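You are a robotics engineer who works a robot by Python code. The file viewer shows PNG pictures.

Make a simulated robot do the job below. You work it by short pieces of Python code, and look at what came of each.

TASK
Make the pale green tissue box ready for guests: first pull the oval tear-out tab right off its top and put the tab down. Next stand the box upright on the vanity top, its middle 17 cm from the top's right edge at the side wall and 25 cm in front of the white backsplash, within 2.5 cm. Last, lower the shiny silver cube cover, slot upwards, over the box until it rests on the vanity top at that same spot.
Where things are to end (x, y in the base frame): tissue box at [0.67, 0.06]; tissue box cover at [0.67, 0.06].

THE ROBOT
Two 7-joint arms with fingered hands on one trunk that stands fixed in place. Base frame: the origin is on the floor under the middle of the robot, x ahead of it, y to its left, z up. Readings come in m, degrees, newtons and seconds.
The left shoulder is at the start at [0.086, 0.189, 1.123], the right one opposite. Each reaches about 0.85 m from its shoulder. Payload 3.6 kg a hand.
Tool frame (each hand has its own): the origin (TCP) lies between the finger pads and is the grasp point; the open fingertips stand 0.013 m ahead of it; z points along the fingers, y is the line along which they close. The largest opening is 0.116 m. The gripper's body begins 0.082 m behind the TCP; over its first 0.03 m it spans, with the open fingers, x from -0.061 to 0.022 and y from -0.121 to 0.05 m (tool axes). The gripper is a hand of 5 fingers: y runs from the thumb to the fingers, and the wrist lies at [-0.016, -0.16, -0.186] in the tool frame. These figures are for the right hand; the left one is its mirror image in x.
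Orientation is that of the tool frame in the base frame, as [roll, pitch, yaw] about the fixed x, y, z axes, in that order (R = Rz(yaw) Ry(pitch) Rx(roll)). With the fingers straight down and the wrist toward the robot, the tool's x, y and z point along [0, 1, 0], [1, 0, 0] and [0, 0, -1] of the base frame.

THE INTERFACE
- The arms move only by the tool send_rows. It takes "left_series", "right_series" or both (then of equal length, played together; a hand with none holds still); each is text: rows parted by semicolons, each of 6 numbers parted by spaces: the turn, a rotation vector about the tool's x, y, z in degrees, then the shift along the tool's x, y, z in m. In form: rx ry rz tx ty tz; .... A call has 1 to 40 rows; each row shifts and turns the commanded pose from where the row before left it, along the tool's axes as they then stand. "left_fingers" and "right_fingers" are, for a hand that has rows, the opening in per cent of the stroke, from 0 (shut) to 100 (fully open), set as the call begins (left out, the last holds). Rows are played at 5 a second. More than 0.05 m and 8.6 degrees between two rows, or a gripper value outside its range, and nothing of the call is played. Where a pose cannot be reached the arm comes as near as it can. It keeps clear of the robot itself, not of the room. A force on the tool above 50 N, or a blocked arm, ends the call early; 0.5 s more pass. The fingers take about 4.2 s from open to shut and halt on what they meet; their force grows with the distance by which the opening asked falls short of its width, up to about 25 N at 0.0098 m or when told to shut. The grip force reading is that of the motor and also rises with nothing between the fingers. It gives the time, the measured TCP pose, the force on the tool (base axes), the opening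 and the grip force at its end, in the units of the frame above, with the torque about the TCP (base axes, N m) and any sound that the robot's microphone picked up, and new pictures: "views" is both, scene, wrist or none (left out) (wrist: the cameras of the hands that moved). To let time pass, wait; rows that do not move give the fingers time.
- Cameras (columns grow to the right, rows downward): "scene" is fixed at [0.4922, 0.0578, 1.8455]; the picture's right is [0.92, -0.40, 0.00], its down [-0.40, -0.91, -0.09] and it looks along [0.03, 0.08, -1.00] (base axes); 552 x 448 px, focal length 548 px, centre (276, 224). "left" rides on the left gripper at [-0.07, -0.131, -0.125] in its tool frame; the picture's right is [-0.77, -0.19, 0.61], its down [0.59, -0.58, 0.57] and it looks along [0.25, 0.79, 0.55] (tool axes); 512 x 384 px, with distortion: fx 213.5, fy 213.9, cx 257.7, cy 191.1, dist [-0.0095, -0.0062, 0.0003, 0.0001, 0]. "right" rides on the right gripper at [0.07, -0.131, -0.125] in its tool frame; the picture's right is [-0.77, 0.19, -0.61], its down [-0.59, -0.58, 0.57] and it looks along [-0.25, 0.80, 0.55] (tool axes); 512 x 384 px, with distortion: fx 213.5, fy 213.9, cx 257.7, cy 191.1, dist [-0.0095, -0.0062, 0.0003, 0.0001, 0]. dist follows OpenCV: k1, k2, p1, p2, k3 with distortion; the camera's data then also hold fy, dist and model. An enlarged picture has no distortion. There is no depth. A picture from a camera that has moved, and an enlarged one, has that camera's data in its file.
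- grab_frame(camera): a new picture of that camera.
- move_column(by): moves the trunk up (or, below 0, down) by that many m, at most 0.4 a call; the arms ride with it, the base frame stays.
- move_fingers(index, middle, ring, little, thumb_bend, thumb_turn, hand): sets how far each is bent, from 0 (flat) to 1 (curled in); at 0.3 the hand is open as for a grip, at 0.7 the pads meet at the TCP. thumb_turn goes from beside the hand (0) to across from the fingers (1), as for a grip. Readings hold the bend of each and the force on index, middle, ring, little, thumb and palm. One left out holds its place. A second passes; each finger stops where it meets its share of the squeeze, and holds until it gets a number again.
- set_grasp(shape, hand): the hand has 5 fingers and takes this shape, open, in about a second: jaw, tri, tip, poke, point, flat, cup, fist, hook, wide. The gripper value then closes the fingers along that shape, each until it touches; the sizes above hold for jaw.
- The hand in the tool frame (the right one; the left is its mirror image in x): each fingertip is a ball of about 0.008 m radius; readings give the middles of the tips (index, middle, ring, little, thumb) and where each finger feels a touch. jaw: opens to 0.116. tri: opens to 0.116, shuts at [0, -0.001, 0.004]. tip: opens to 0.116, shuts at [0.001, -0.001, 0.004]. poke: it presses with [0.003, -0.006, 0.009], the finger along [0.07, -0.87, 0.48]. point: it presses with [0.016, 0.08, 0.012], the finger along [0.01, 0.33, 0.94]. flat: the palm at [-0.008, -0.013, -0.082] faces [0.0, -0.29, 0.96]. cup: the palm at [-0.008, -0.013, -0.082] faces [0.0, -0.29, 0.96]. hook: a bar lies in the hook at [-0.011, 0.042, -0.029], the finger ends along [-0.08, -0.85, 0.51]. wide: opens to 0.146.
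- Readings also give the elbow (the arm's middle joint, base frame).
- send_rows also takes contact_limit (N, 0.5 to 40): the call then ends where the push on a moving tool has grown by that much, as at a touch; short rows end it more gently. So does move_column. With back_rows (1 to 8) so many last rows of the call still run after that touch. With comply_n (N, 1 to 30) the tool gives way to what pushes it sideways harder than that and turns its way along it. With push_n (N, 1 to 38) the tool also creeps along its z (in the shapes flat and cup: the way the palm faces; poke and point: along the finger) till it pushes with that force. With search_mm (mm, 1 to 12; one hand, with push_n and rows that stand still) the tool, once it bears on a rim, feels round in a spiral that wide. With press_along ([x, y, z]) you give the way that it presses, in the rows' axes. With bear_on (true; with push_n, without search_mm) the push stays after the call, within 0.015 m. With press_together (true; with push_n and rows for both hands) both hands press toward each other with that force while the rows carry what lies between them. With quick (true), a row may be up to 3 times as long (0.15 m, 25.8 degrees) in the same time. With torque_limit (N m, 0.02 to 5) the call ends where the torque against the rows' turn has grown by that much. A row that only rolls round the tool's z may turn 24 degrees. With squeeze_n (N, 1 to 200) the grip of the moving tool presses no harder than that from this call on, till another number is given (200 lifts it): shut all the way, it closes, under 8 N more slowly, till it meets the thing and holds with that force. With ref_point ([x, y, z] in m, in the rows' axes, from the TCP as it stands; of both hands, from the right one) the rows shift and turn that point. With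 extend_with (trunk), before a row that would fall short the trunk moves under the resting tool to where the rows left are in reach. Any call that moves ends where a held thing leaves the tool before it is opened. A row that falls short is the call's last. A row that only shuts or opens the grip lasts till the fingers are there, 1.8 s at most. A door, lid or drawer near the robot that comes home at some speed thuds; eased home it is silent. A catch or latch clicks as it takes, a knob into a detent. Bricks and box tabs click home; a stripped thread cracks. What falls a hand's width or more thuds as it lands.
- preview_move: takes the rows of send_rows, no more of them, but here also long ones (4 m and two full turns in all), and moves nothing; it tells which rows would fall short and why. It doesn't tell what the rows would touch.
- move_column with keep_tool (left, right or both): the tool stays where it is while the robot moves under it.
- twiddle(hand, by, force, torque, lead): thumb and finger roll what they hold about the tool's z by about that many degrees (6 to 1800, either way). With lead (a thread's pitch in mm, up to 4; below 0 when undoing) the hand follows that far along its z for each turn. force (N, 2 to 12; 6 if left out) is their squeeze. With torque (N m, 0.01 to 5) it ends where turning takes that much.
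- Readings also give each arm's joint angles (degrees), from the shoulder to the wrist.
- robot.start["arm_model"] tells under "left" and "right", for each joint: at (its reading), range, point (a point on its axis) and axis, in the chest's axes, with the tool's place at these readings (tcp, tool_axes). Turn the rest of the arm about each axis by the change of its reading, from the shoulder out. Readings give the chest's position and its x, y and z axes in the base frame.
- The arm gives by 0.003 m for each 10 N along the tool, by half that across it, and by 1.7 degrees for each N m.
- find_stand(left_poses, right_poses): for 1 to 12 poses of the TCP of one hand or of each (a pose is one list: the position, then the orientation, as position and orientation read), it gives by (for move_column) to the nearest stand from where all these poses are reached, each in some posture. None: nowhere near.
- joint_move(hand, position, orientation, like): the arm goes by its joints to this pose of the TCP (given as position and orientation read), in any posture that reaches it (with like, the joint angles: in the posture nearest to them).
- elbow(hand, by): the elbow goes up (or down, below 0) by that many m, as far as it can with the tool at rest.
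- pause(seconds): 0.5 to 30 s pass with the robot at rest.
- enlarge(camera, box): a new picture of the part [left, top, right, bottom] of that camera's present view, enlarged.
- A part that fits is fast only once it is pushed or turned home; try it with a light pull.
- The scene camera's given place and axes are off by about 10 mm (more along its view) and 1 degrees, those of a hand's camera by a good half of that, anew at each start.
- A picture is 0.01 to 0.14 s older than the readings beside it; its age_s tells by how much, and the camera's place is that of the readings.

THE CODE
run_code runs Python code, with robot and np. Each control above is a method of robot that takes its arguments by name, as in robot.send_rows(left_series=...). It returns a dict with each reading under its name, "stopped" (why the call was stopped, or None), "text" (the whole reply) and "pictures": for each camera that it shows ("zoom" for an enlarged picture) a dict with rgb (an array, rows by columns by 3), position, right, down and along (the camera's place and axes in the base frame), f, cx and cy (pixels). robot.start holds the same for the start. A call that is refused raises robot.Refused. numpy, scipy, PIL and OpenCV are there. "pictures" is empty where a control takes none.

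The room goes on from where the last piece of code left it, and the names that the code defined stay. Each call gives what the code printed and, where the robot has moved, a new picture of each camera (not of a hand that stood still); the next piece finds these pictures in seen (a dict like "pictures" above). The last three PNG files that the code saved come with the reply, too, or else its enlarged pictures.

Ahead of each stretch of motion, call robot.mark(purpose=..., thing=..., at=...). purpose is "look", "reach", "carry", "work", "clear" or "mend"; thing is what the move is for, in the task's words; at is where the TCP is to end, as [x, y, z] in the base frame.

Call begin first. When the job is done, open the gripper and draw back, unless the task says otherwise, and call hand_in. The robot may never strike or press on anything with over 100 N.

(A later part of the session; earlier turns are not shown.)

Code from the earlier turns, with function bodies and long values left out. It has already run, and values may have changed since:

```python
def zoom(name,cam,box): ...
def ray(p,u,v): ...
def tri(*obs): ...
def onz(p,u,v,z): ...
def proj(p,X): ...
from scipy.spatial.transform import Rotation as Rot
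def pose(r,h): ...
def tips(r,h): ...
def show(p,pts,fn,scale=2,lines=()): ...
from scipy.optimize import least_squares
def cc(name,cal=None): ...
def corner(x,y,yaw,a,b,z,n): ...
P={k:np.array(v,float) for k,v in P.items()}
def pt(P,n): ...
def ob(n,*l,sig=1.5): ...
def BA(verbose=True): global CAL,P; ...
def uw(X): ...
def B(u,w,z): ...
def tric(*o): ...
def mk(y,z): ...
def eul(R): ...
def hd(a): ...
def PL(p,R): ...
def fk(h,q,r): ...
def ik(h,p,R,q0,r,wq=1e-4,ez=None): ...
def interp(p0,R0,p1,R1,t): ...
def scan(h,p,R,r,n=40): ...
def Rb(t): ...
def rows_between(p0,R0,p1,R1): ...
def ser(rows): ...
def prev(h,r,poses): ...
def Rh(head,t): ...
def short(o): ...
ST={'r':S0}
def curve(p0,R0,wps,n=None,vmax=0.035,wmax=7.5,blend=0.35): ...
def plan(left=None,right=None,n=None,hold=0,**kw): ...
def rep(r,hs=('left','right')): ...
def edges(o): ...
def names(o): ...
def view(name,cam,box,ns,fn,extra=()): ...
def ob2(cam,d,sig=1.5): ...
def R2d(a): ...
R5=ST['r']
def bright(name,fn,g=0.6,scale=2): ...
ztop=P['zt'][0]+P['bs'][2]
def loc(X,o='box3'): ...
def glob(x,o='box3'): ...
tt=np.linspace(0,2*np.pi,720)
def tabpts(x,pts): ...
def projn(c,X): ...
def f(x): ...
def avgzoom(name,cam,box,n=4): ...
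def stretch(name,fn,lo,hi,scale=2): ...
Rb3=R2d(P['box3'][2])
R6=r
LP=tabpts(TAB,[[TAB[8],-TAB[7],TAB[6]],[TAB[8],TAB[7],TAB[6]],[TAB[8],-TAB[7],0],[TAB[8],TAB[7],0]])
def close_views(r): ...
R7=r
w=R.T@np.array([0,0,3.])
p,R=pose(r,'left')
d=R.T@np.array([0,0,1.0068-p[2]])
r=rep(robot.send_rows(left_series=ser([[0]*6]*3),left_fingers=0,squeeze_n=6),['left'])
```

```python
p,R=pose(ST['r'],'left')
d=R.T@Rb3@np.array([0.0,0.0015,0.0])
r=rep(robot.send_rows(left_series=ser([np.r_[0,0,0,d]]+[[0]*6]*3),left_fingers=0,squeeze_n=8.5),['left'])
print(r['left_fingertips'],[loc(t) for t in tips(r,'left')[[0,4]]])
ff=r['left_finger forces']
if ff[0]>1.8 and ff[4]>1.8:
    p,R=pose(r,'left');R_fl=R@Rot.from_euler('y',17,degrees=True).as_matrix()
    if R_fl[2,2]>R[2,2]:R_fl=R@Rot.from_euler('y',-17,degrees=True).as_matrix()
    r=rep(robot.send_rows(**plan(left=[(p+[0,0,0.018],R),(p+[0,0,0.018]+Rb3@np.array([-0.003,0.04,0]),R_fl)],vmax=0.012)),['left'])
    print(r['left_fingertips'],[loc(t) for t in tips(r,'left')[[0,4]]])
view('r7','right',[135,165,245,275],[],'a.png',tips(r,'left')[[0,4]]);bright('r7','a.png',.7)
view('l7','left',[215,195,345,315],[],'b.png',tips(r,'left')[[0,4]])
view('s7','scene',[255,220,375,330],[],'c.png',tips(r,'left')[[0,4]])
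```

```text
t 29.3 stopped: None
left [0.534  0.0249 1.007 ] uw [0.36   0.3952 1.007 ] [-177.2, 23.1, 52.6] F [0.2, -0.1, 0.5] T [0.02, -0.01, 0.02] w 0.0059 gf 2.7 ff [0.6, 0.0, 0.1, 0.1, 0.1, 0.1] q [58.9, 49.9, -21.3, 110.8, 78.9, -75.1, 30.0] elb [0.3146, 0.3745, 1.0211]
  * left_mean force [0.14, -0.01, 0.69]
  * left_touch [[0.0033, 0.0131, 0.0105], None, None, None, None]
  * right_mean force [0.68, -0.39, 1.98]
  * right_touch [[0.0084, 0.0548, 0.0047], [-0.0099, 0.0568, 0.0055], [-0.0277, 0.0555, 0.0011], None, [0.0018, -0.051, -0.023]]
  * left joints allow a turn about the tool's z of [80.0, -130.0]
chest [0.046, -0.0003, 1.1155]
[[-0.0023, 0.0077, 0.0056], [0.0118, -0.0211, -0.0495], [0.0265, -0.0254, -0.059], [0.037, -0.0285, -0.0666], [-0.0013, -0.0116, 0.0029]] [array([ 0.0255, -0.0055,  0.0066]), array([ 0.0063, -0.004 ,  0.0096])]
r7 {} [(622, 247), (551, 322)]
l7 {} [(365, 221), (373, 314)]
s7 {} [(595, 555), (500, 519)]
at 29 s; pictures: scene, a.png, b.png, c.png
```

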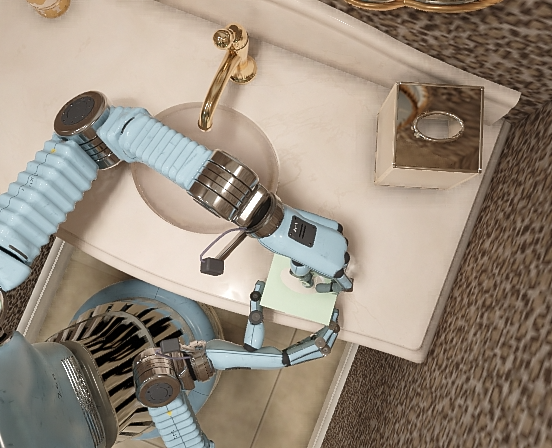

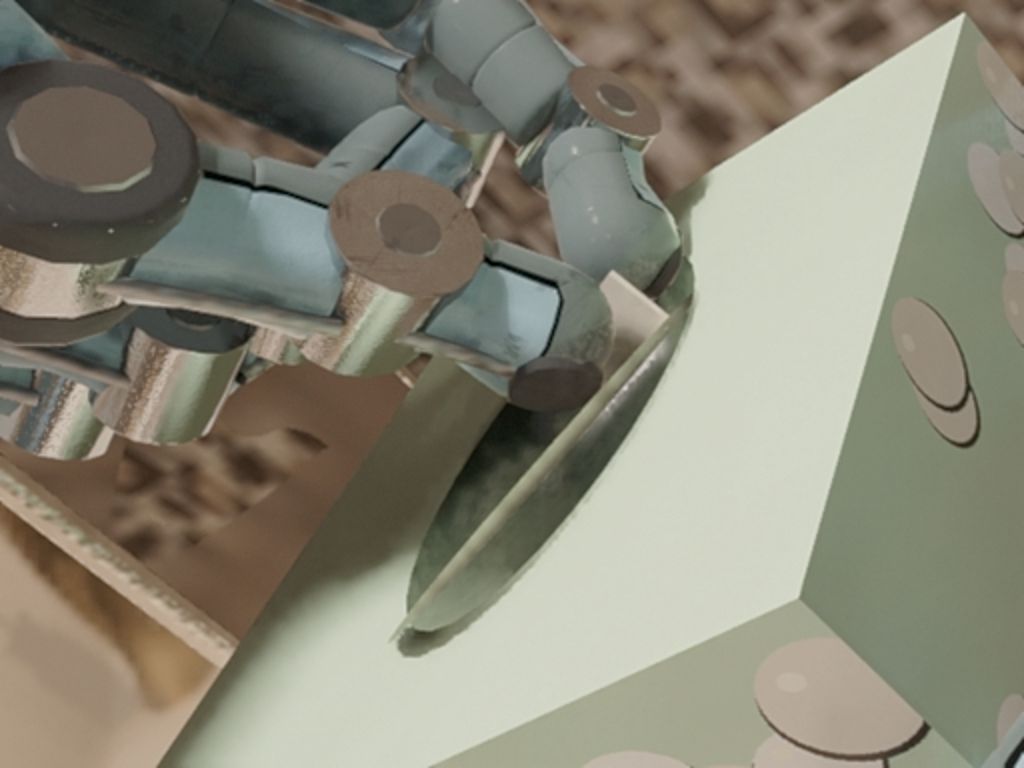

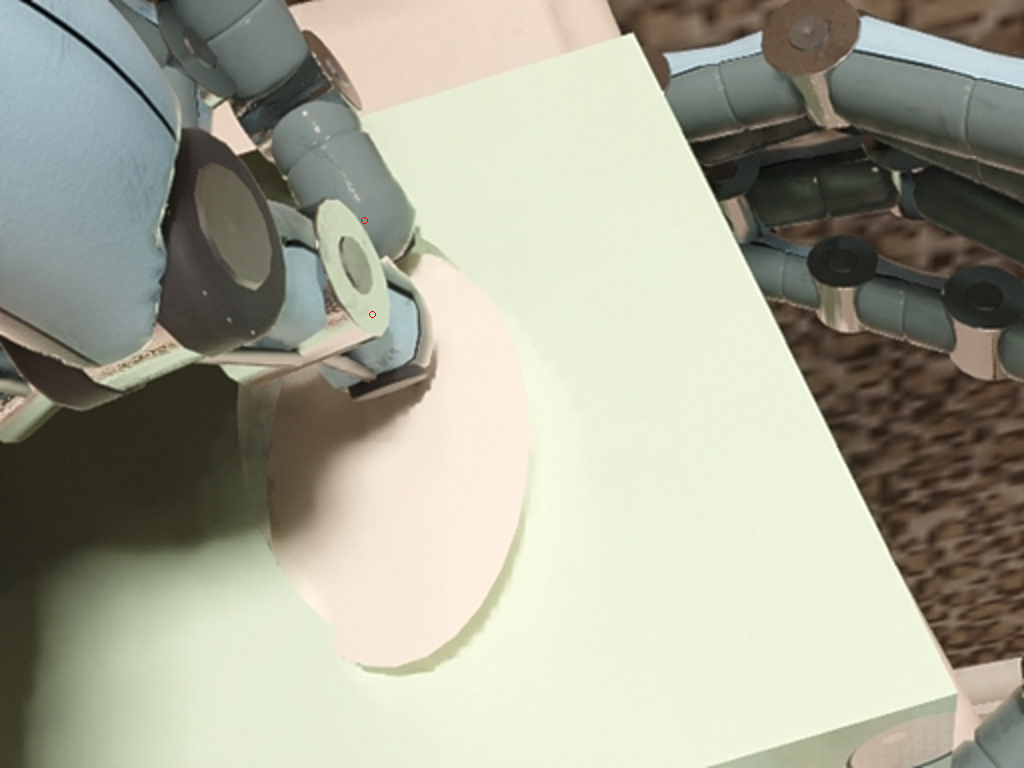

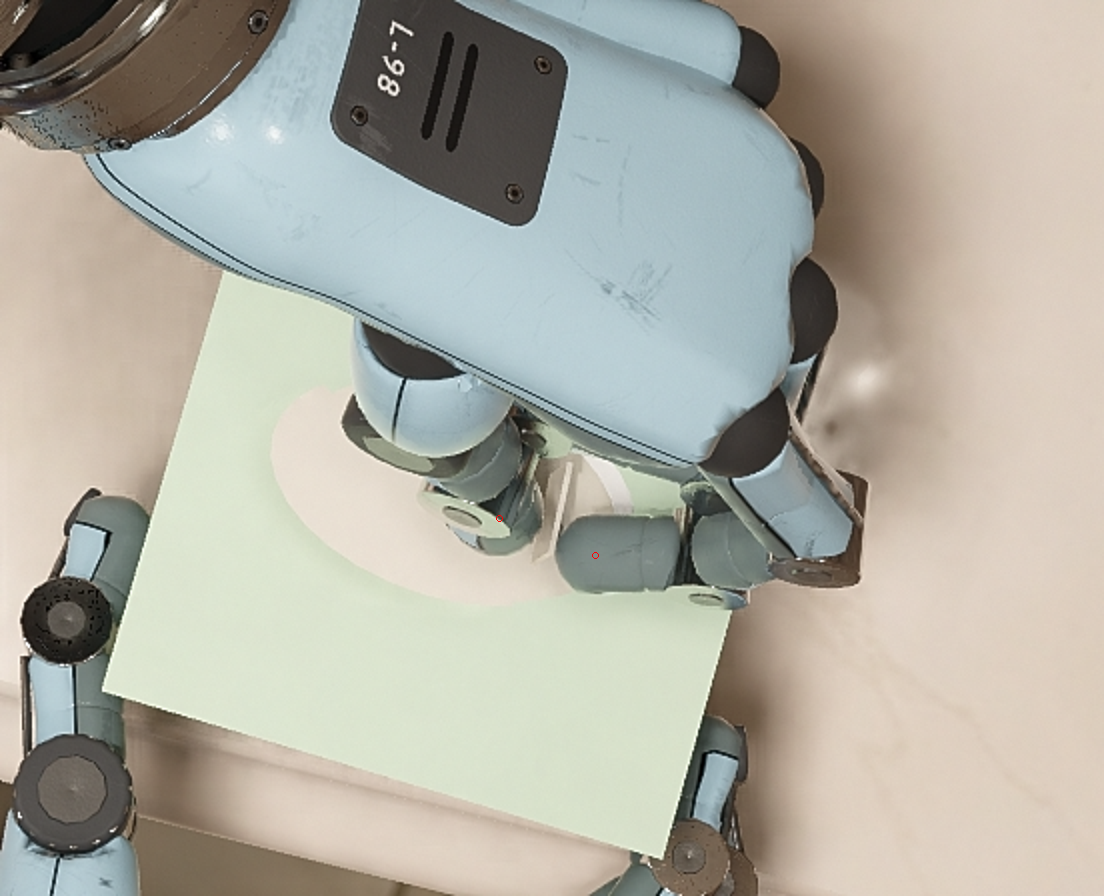

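```python
print(r['text']);print(R7['left_bend'],R6['left_bend'],R5['left_bend'])
```

```text
time_s: 29.3
left_position: [0.534, 0.0249, 1.007]
left_orientation: [-177.2, 23.1, 52.6]
left_wrist_force: [0.2, -0.1, 0.5]
left_mean force: [0.14, -0.01, 0.69]
left_torque: [0.02, -0.01, 0.02]
left_grip_width: 0.0059
left_grip_force: 2.7
left_shape: tip
left_bend: [0.7, 0.96, 0.99, 1.0, 0.66, 1.0]
left_finger forces: [0.6, 0.0, 0.1, 0.1, 0.1, 0.1]
left_fingertips: [[-0.0023, 0.0077, 0.0056], [0.0118, -0.0211, -0.0495], [0.0265, -0.0254, -0.059], [0.037, -0.0285, -0.0666], [-0.0013, -0.0116, 0.0029]]
left_touch: [[0.0033, 0.0131, 0.0105], -, -, -, -]
left_joint angles: [58.9, 49.9, -21.3, 110.8, 78.9, -75.1, 30.0]
left_elbow: [0.3146, 0.3745, 1.0211]
right_position: [0.4934, 0.009, 0.9565]
right_orientation: [177.5, -75.0, 47.5]
right_wrist_force: [0.7, 0.4, 2.7]
right_mean force: [0.68, -0.39, 1.98]
right_torque: [-0.1, -0.1, 0.0]
right_grip_width: 0.1117
right_grip_force: 15.9
right_shape: wide
right_bend: [0.33, 0.33, 0.33, 0.34, 0.32, 0.98]
right_finger forces: [6.3, 2.5, 4.4, 0.1, 12.4, 0.1]
right_fingertips: [[0.0087, 0.0615, 0.0059], [-0.0098, 0.062, 0.006], [-0.0274, 0.0616, 0.0007], [-0.0434, 0.0629, -0.0174], [0.0002, -0.0616, 0.0036]]
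right_touch: [[0.0084, 0.0548, 0.0047], [-0.0099, 0.0568, 0.0055], [-0.0277, 0.0555, 0.0011], -, [0.0018, -0.051, -0.023]]
right_joint angles: [27.8, 16.4, -53.4, 135.0, -47.5, -91.3, 130.2]
right_elbow: [0.1951, -0.2453, 0.8285]
left joints allow a turn about the tool's z of: [80.0, -130.0]
trunk travel left (down, up): [-0.309, 0.454]
chest position: [0.046, -0.0003, 1.1155]
chest axes: [[0.9884, 0.0, -0.1518], [0.0, 1.0, -0.0001], [0.1518, 0.0001, 0.9884]]
[0.66, 0.92, 0.95, 0.96, 0.66, 1.0] [0.66, 0.92, 0.95, 0.96, 0.66, 1.0] [0.7, 0.93, 0.99, 1.0, 0.7, 1.0]
at 29 s; pictures: none, as the robot has not moved
```

```python
r=rep(robot.move_fingers(hand='left',thumb_bend=0.73),['left'])
print(r['left_bend'],r['left_fingertips'],[loc(t) for t in tips(r,'left')[[0,4]]])
def lift_tab(r):
    p,R=pose(r,'left');R_fl=R@Rot.from_euler('y',17,degrees=True).as_matrix()
    if R_fl[2,2]>R[2,2]:R_fl=R@Rot.from_euler('y',-17,degrees=True).as_matrix()
    r=rep(robot.send_rows(**plan(left=[(p+[0,0,0.018],R),(p+[0,0,0.018]+Rb3@np.array([-0.003,0.04,0]),R_fl)],vmax=0.012)),['left'])
    print(r['left_fingertips'],[loc(t) for t in tips(r,'left')[[0,4]]]);return r
ff=r['left_finger forces']
if ff[0]>1.5 and ff[4]>1.2:r=lift_tab(r)
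def mid_views(r):
    view('r7','right',[135,165,245,275],[],'a.png',tips(r,'left')[[0,4]]);bright('r7','a.png',.7)
    view('l7','left',[215,195,345,315],[],'b.png',tips(r,'left')[[0,4]])
    view('s7','scene',[255,220,375,330],[],'c.png',tips(r,'left')[[0,4]])
mid_views(r)
```

```text
t 30.4 stopped: None
left [0.5341 0.0249 1.0071] uw [0.3601 0.3953 1.0071] [-177.2, 23.1, 52.6] F [0.8, 0.4, 0.4] T [-0.01, 0.01, -0.01] w 0.0022 gf 0.2 ff [0.3, 0.1, 0.0, 0.0, 0.0, 0.0] q [58.9, 49.9, -21.3, 110.7, 79.0, -75.1, 29.9] elb [0.3146, 0.3745, 1.0211]
  * left_mean force [-0.17, -0.19, 0.79]
  * right_mean force [0.63, -0.13, 1.95]
  * right_touch [[0.0086, 0.0545, 0.004], [-0.0099, 0.0553, 0.0055], [-0.0279, 0.0554, 0.0016], None, [0.0014, -0.0519, -0.0231]]
chest [0.046, -0.0003, 1.1155]
[0.7, 0.96, 0.99, 1.0, 0.66, 1.0] [[-0.0021, 0.0069, 0.0042], [0.0097, -0.0208, -0.0492], [0.0265, -0.0254, -0.059], [0.037, -0.0285, -0.0666], [-0.0025, -0.0098, 0.0017]] [array([ 0.0248, -0.0047,  0.008 ]), array([ 0.0082, -0.0045,  0.0112])]
r7 {} [(610, 246), (549, 303)]
l7 {} [(359, 221), (372, 296)]
s7 {} [(594, 550), (510, 524)]
at 30 s; pictures: scene, left, a.png, b.png, c.png
```

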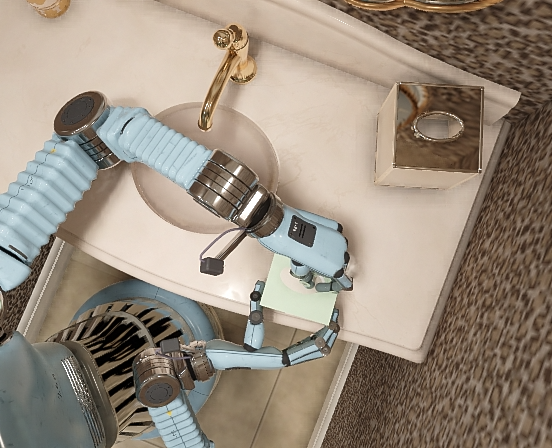

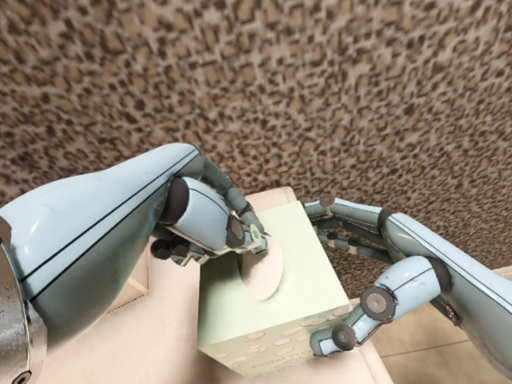

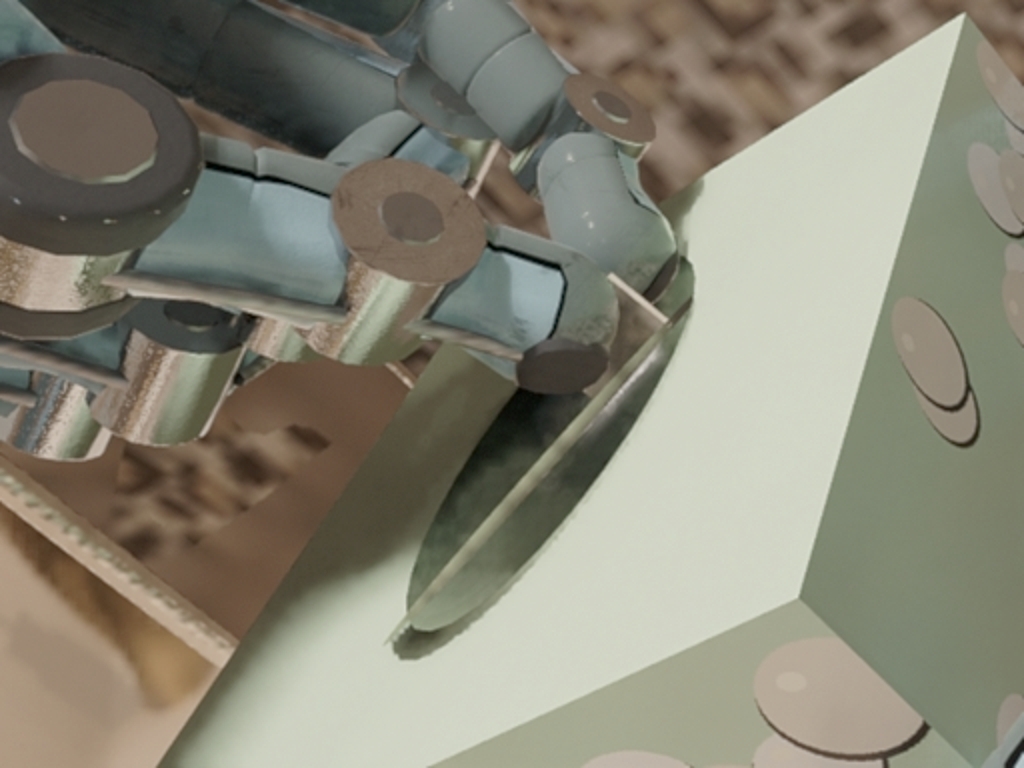

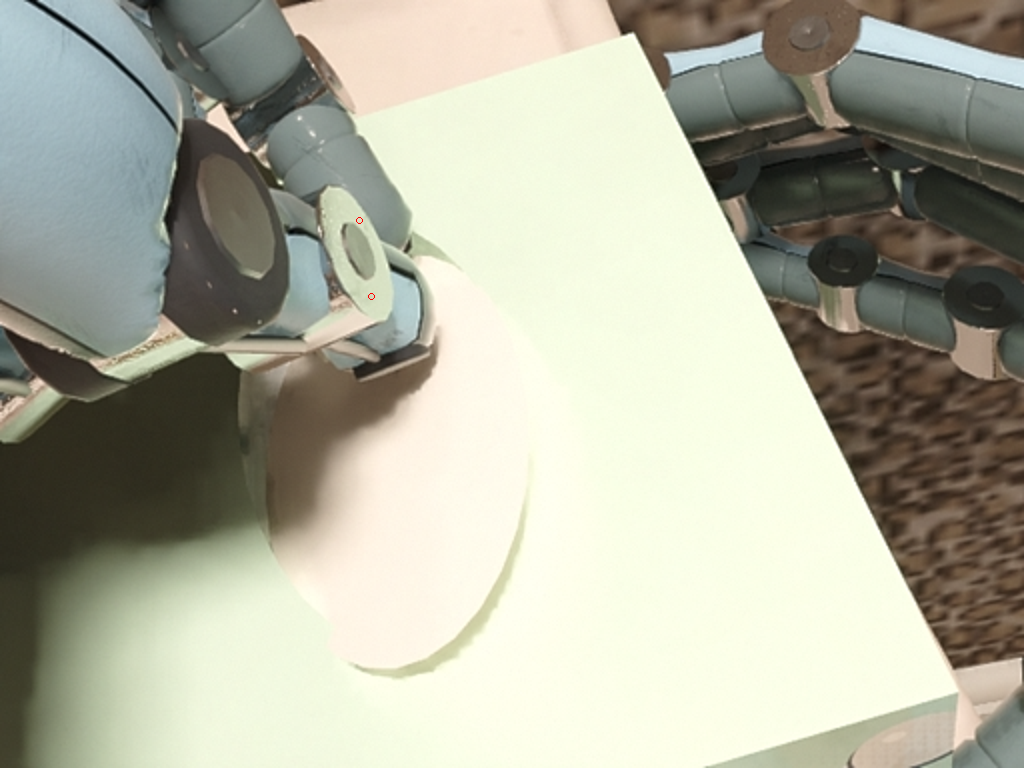

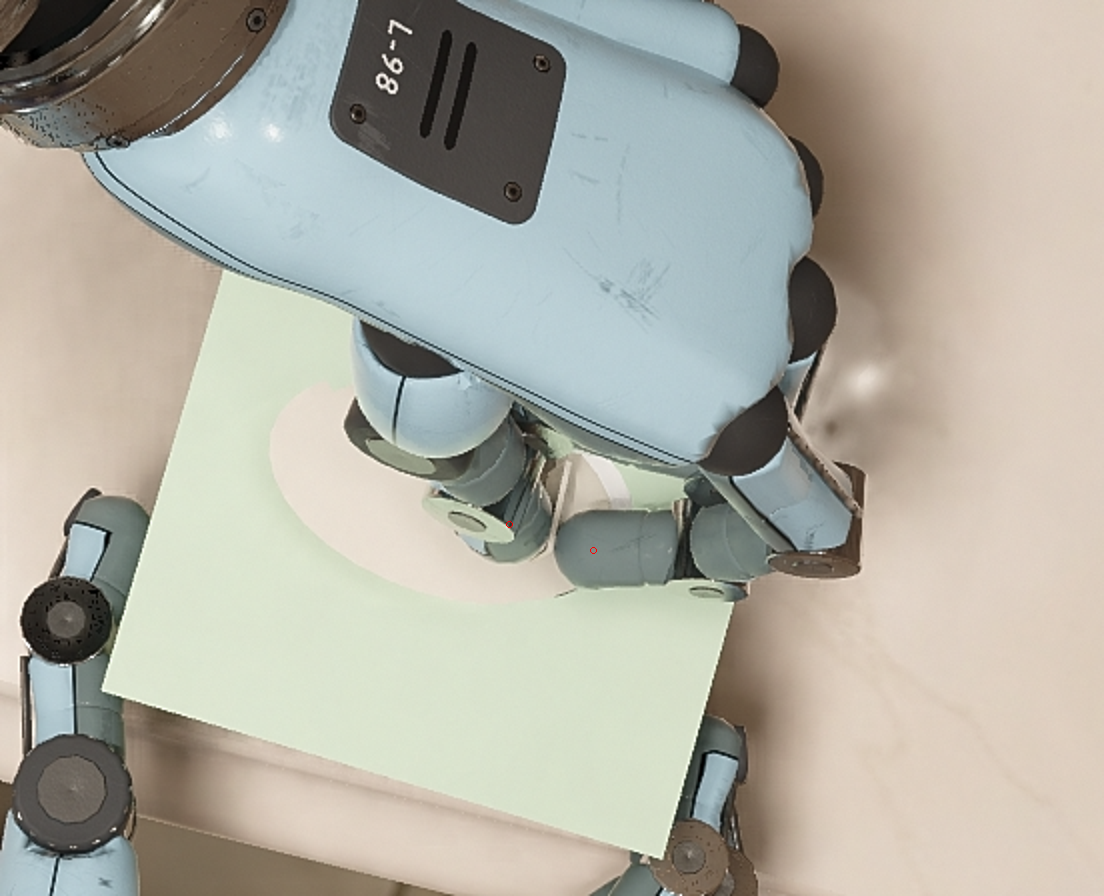

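```python
p,R=pose(ST['r'],'left')
d=R.T@Rb3@np.array([-0.0008,0,-0.001])
r=rep(robot.send_rows(left_series=ser([np.r_[0,0,0,d]]+[[0]*6]*4),left_fingers=0,squeeze_n=4),['left'])
print(r['left_bend'],r['left_fingertips'],[loc(t) for t in tips(r,'left')[[0,4]]])
ff=r['left_finger forces']
if ff[0]>1.5 and ff[4]>1.2:r=lift_tab(r)
mid_views(r)
```

```text
t 31.9 stopped: None
left [0.5326 0.0261 1.0062] uw [0.3581 0.3951 1.0062] [-177.2, 23.1, 52.6] F [0.0, 0.0, 0.2] T [-0.04, 0.0, 0.02] w 0.0 gf 2.9 ff [0.2, 0.0, 0.0, 0.0, 0.2, 0.0] q [58.7, 50.0, -21.2, 110.8, 79.0, -75.1, 29.9] elb [0.3143, 0.3771, 1.0187]
  * left_mean force [0.45, 0.04, 0.12]
  * right_mean force [0.46, 0.06, 2.29]
  * right_touch [[0.009, 0.0555, 0.0034], [-0.0095, 0.0556, 0.0056], [-0.0286, 0.0554, 0.0006], None, [0.0016, -0.0517, -0.0229]]
  * left joints allow a turn about the tool's z of [80.0, -130.0]
chest [0.0461, -0.0003, 1.1154]
[0.71, 0.93, 0.95, 0.97, 0.69, 1.0] [[-0.0015, 0.0041, 0.0057], [0.0098, -0.0192, -0.0434], [0.0259, -0.0266, -0.0518], [0.0368, -0.0291, -0.0606], [-0.0028, -0.0113, 0.004]] [array([ 0.02  , -0.0049,  0.0056]), array([ 0.0047, -0.0057,  0.0083])]
r7 {} [(611, 277), (562, 330)]
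l7 {} [(372, 246), (393, 317)]
s7 {} [(568, 543), (489, 525)]
at 32 s; pictures: scene, a.png, b.png, c.png
```

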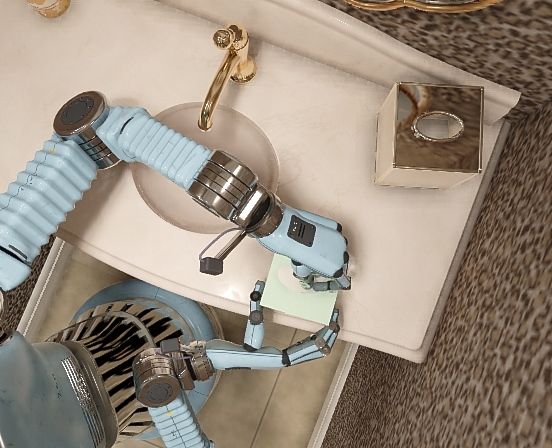

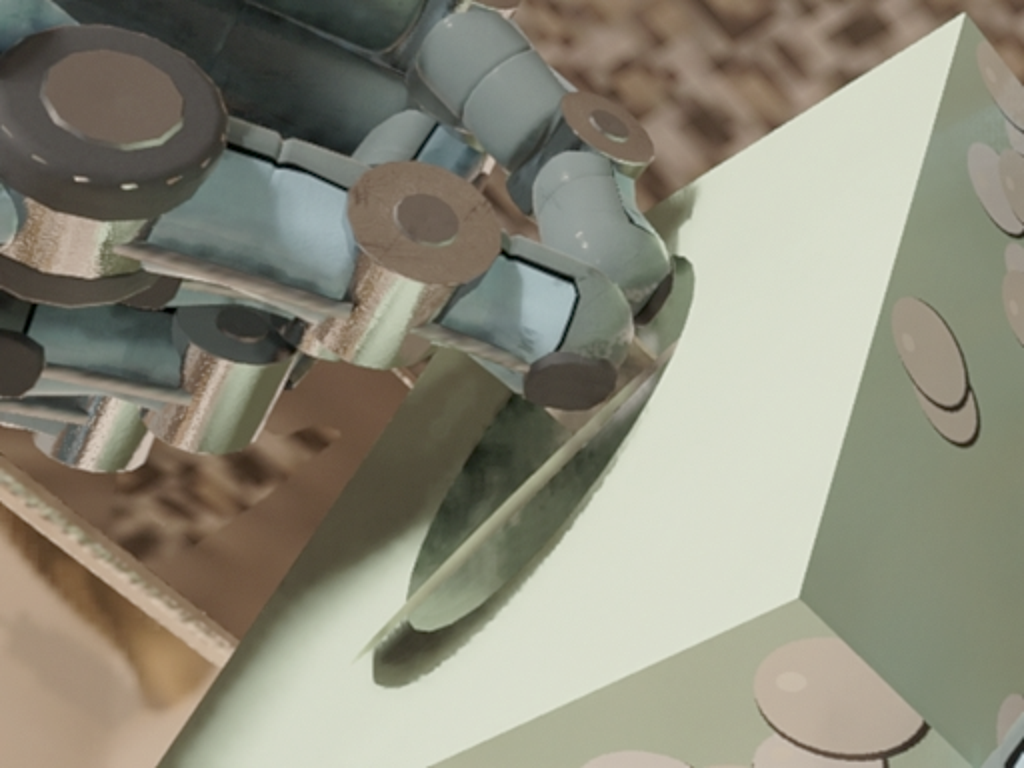

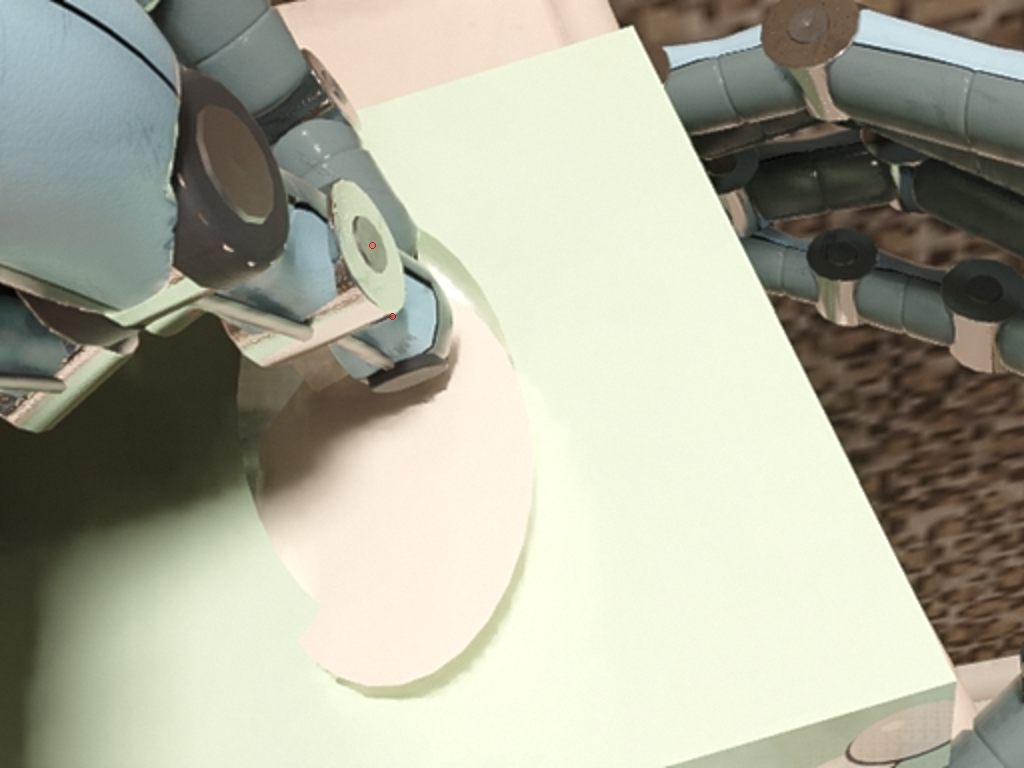

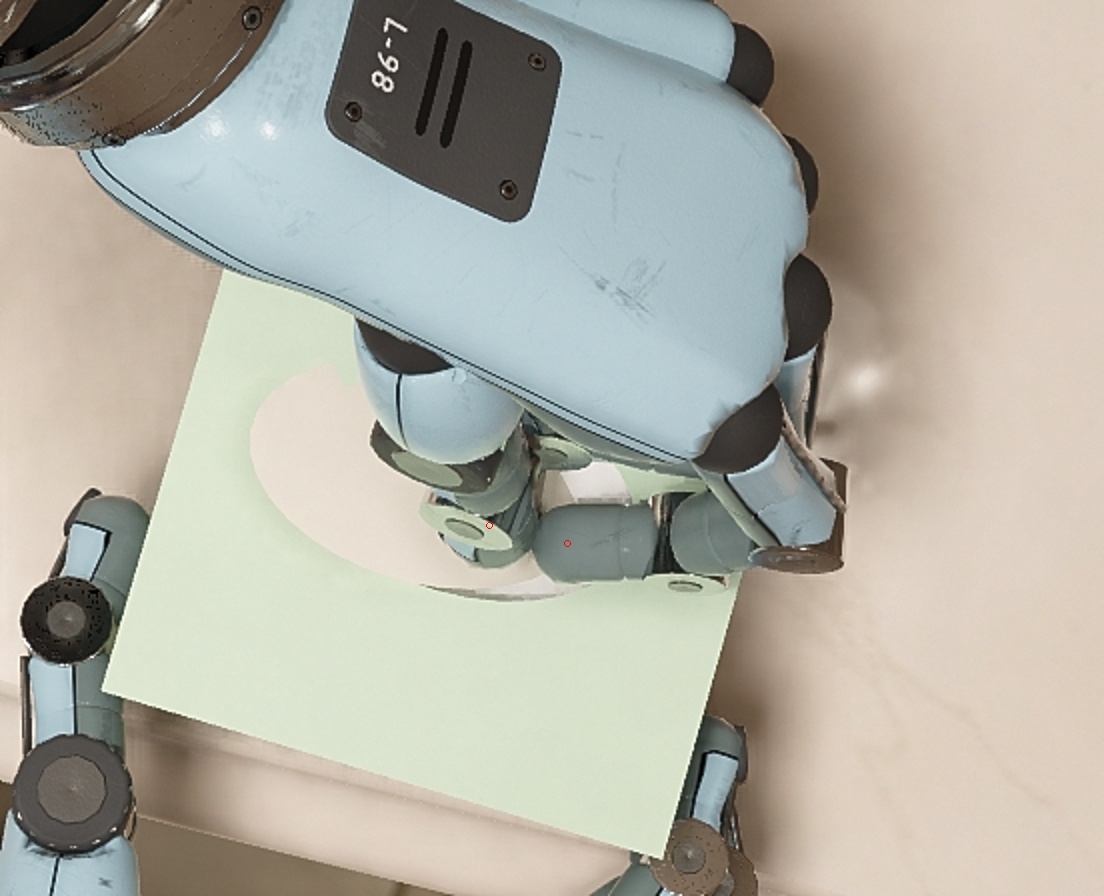

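```python
R8=ST['r']
avgzoom('r8','right',[160,195,230,268]);stretch('r8','a.png',10,200)
avgzoom('l8','left',[235,222,305,308]);stretch('l8','b.png',60,255)
avgzoom('s8','scene',[270,255,335,305]);stretch('s8','c.png',60,255)
```

```text
at 32 s; pictures: a.png, b.png, c.png
```

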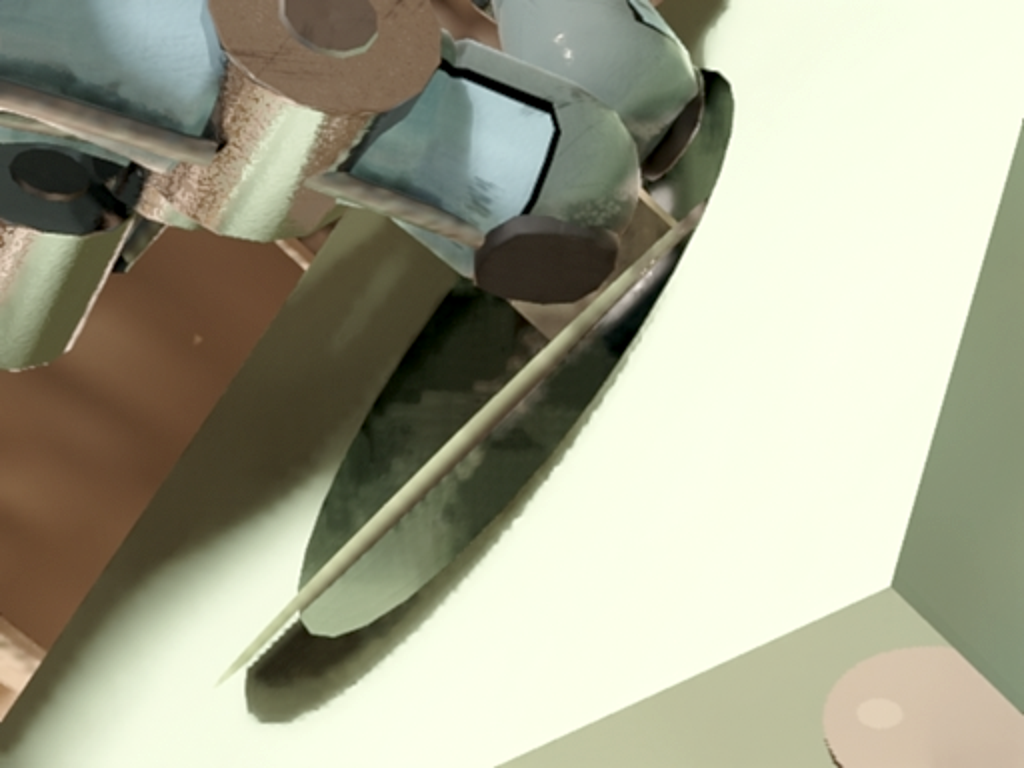

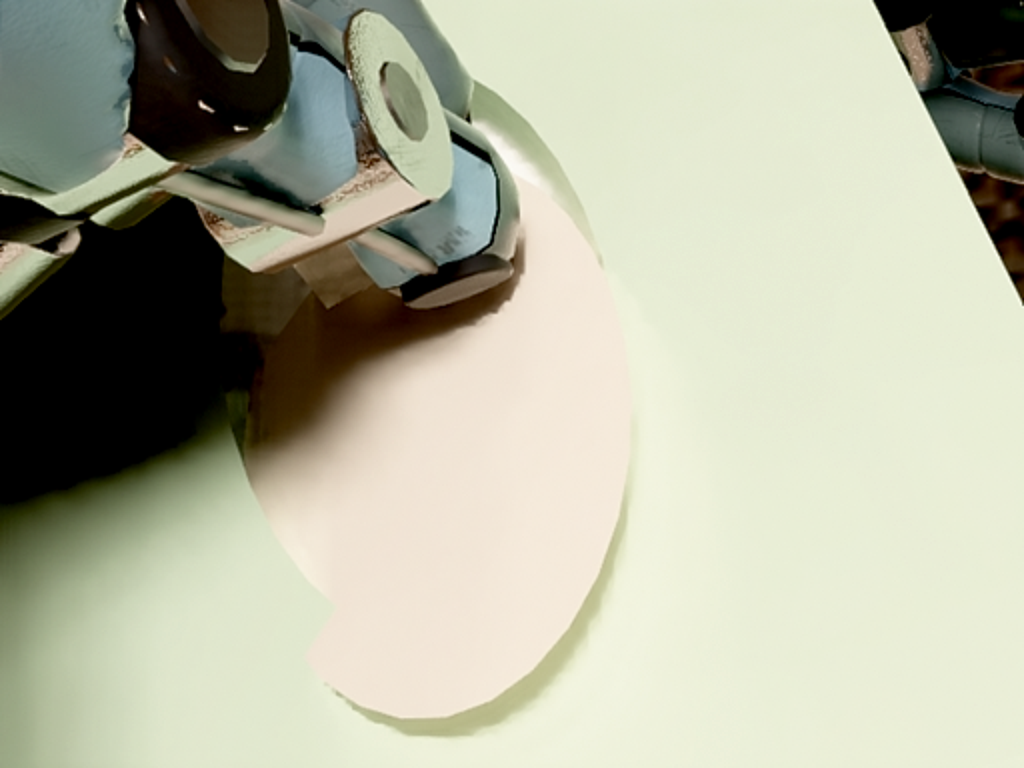

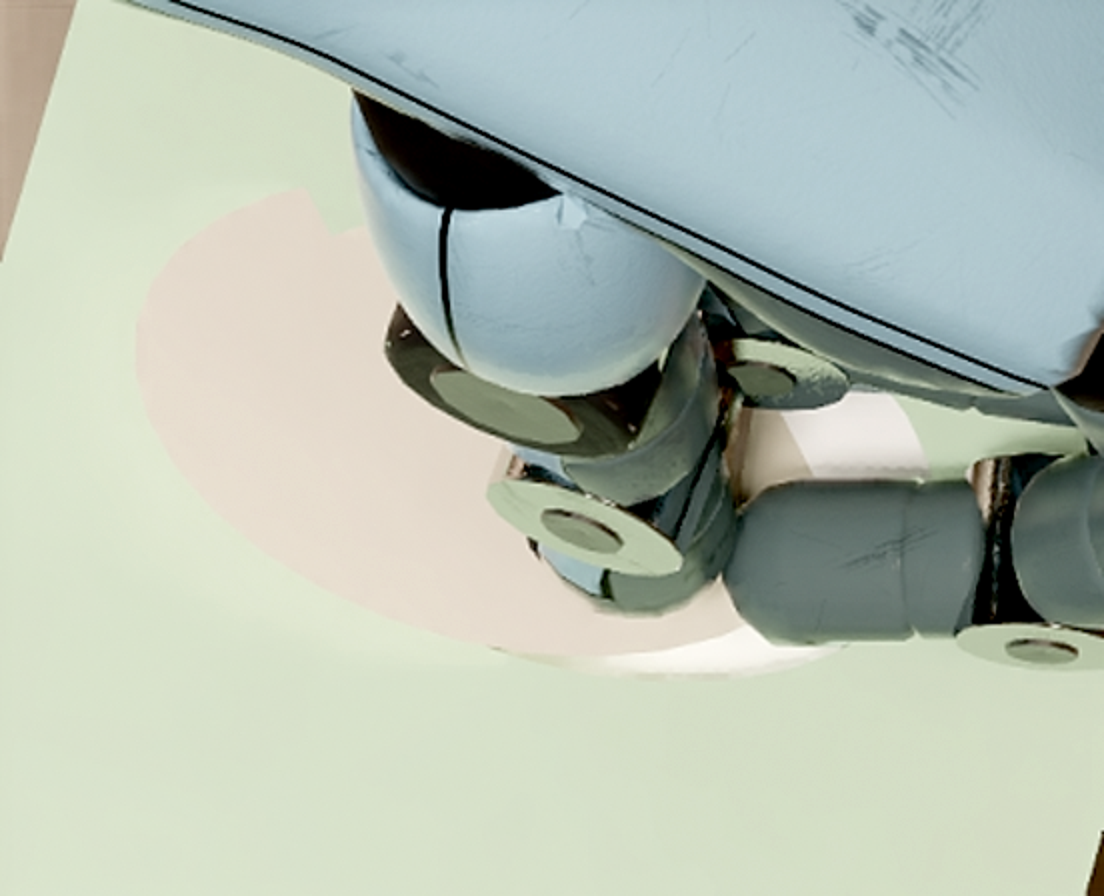

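```python
def fit_tab(outl,lips,x0,o='box3'):
    cams={c:cc(c) for c in list(outl)+[l[0] for l in lips]}
    def G(x,pts):return (R2d(P[o][2])@(x[:3]+Rot.from_rotvec(x[3:6]).apply(pts)).T).T+np.r_[P[o][:2],ztop]
    def f(x):
        E=G(x,np.c_[.035*np.cos(tt),.0215*np.sin(tt),0*tt]);r=[]
        for c,ol in outl.items():
            e=projn(cams[c],E)*2
            for q in ol:
                i=np.argmin(np.linalg.norm(e[:-1]-q,axis=1));t=e[i+1]-e[i];t/=np.linalg.norm(t);dd=q-e[i];r.append([t[0]*dd[1]-t[1]*dd[0]])
        for c,pp,uv in lips:r.append(projn(cams[c],G(x,np.array([pp])))[0]*2-uv)
        return np.concatenate(r)
    s=least_squares(f,x0,x_scale=[.001]*3+[.03]*3,loss='soft_l1',f_scale=4);print(s.x[:3],np.degrees(s.x[3:]),s.fun.round(0));return s.x
T2=fit_tab({'l8':[(550,200),(600,262),(628,370),(628,480),(600,580),(540,665),(440,717),(360,703),(245,440),(265,350)],
 's8':[(290,191),(200,235),(145,305),(138,380),(175,470),(260,560),(400,628),(560,654),(700,645),(795,440)],
 'r8':[(240,660),(310,590),(400,502),(500,402),(600,308),(680,232)]},[('l8',[.02,.0087,0],(329,308))],[-.009,0,-.002,-.2,.27,0])
Rt=Rot.from_rotvec(T2[3:]).as_matrix()
for p in ([.035,0,0],[-.035,0,0],[0,.0215,0],[0,-.0215,0],[.02,-.0087,.0108],[.02,.0087,.0108],[.02,-.0087,0],[.02,.0087,0]):print(p,T2[:3]+Rt@p)
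def intab(X):return Rt.T@(loc(X)-T2[:3])
print([intab(t) for t in tips(R8,'left')[[0,4]]])
print(Rt.T@Rb3.T@pose(R8,'left')[1])
for n,a,b,c in (('thumb',(545,178),(445,205),(642,520)),('index',(612,95),(405,105),(803,562))):
    X,e=tric(('r8',a[0]/2,a[1]/2),('s8',c[0]/2,c[1]/2));print(n,loc(X),intab(X),e)
```

```text
[-0.0091  0.0001 -0.0029] [-14.5411  16.5771   5.406 ] [ -4.  -5.  -9.  -5.  -0.   1.   1.  -0.   0.  -2.  -3.  -3.  -0.  -0.   1.   5.   1.  -3.   4. -48.  -3.   0.   3.   1.   1.  -2.   2.   4.]
[0.035, 0, 0] [ 0.0243  0.0021 -0.0132]
[-0.035, 0, 0] [-0.0425 -0.0018  0.0074]
[0, 0.0215, 0] [-0.0119  0.0209 -0.008 ]
[0, -0.0215, 0] [-0.0064 -0.0206  0.0021]
[0.02, -0.0087, 0.0108] [ 0.014  -0.0043  0.0032]
[0.02, 0.0087, 0.0108] [ 0.0117  0.0125 -0.0008]
[0.02, -0.0087, 0] [ 0.0111 -0.0071 -0.0068]
[0.02, 0.0087, 0] [ 0.0088  0.0096 -0.0108]
[array([ 0.025 , -0.0106,  0.0144]), array([ 0.0096, -0.0101,  0.0126])]
[[ 0.1309  0.9675  0.2164]
 [ 0.9823 -0.097  -0.1603]
 [-0.1341  0.2335 -0.9631]]
thumb [ 0.0059 -0.0055  0.0074] [ 0.011  -0.0098  0.0122] [0.0003 0.0003]
index [ 0.0208 -0.005   0.0055] [ 0.0259 -0.0107  0.0145] [0.0002 0.0002]
at 32 s; pictures: none, as the robot has not moved
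```

```python
p,R=pose(ST['r'],'left')
Rv=mk(Rb3@np.array([1,0.03,0.]),Rb3@np.array([0,-0.1,-1.]))
pa=plan(left=[(p+Rb3@np.array([-0.006,0.001,0.0035]),R),(p+Rb3@np.array([-0.022,-0.002,0.0105]),Rv)],vmax=0.005,wmax=4)
r=rep(robot.send_rows(**pa),['left'])
print(r['left_bend'],r['left_fingertips'],[loc(t) for t in tips(r,'left')[[0,4]]])
def mid_views(r):
    view('r7','right',[125,185,245,295],[],'a.png',tips(r,'left')[[0,4]]);bright('r7','a.png',.7)
    view('l7','left',[215,195,345,315],[],'b.png',tips(r,'left')[[0,4]])
    view('s7','scene',[245,220,365,330],[],'c.png',tips(r,'left')[[0,4]])
mid_views(r)
```

```text
t 34.1 stopped: None
left [0.5155 0.0405 1.0172] uw [0.3359 0.3932 1.0172] [-179.6, 5.7, 51.9] F [-1.1, 0.3, -0.4] T [0.03, 0.01, 0.01] w 0.0 gf 3.1 ff [0.1, 0.1, 0.0, 0.1, 0.0, 0.1] q [62.4, 54.3, -24.5, 123.1, 68.7, -79.7, 33.4] elb [0.3162, 0.3892, 1.0457]
  * right_touch [[0.0071, 0.0552, 0.0051], [-0.0109, 0.0548, 0.0067], [-0.0274, 0.0559, 0.0012], None, [0.0024, -0.0541, -0.0231]]
  * left joints allow a turn about the tool's z of [100.0, -150.0]
chest [0.0459, -0.0001, 1.1155]
[0.71, 0.95, 0.99, 1.0, 0.7, 1.0] [[-0.0025, 0.0039, 0.0041], [0.0096, -0.017, -0.0475], [0.0241, -0.0256, -0.0589], [0.0383, -0.0276, -0.0666], [-0.0016, -0.01, 0.0035]] [array([-0.0024, -0.004 ,  0.0175]), array([-0.0163, -0.0034,  0.0181])]
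r7 {} [(518, 179), (462, 252)]
l7 {} [(345, 243), (355, 317)]
s7 {} [(539, 507), (467, 483)]
at 34 s; pictures: scene, left, a.png, b.png, c.png
```

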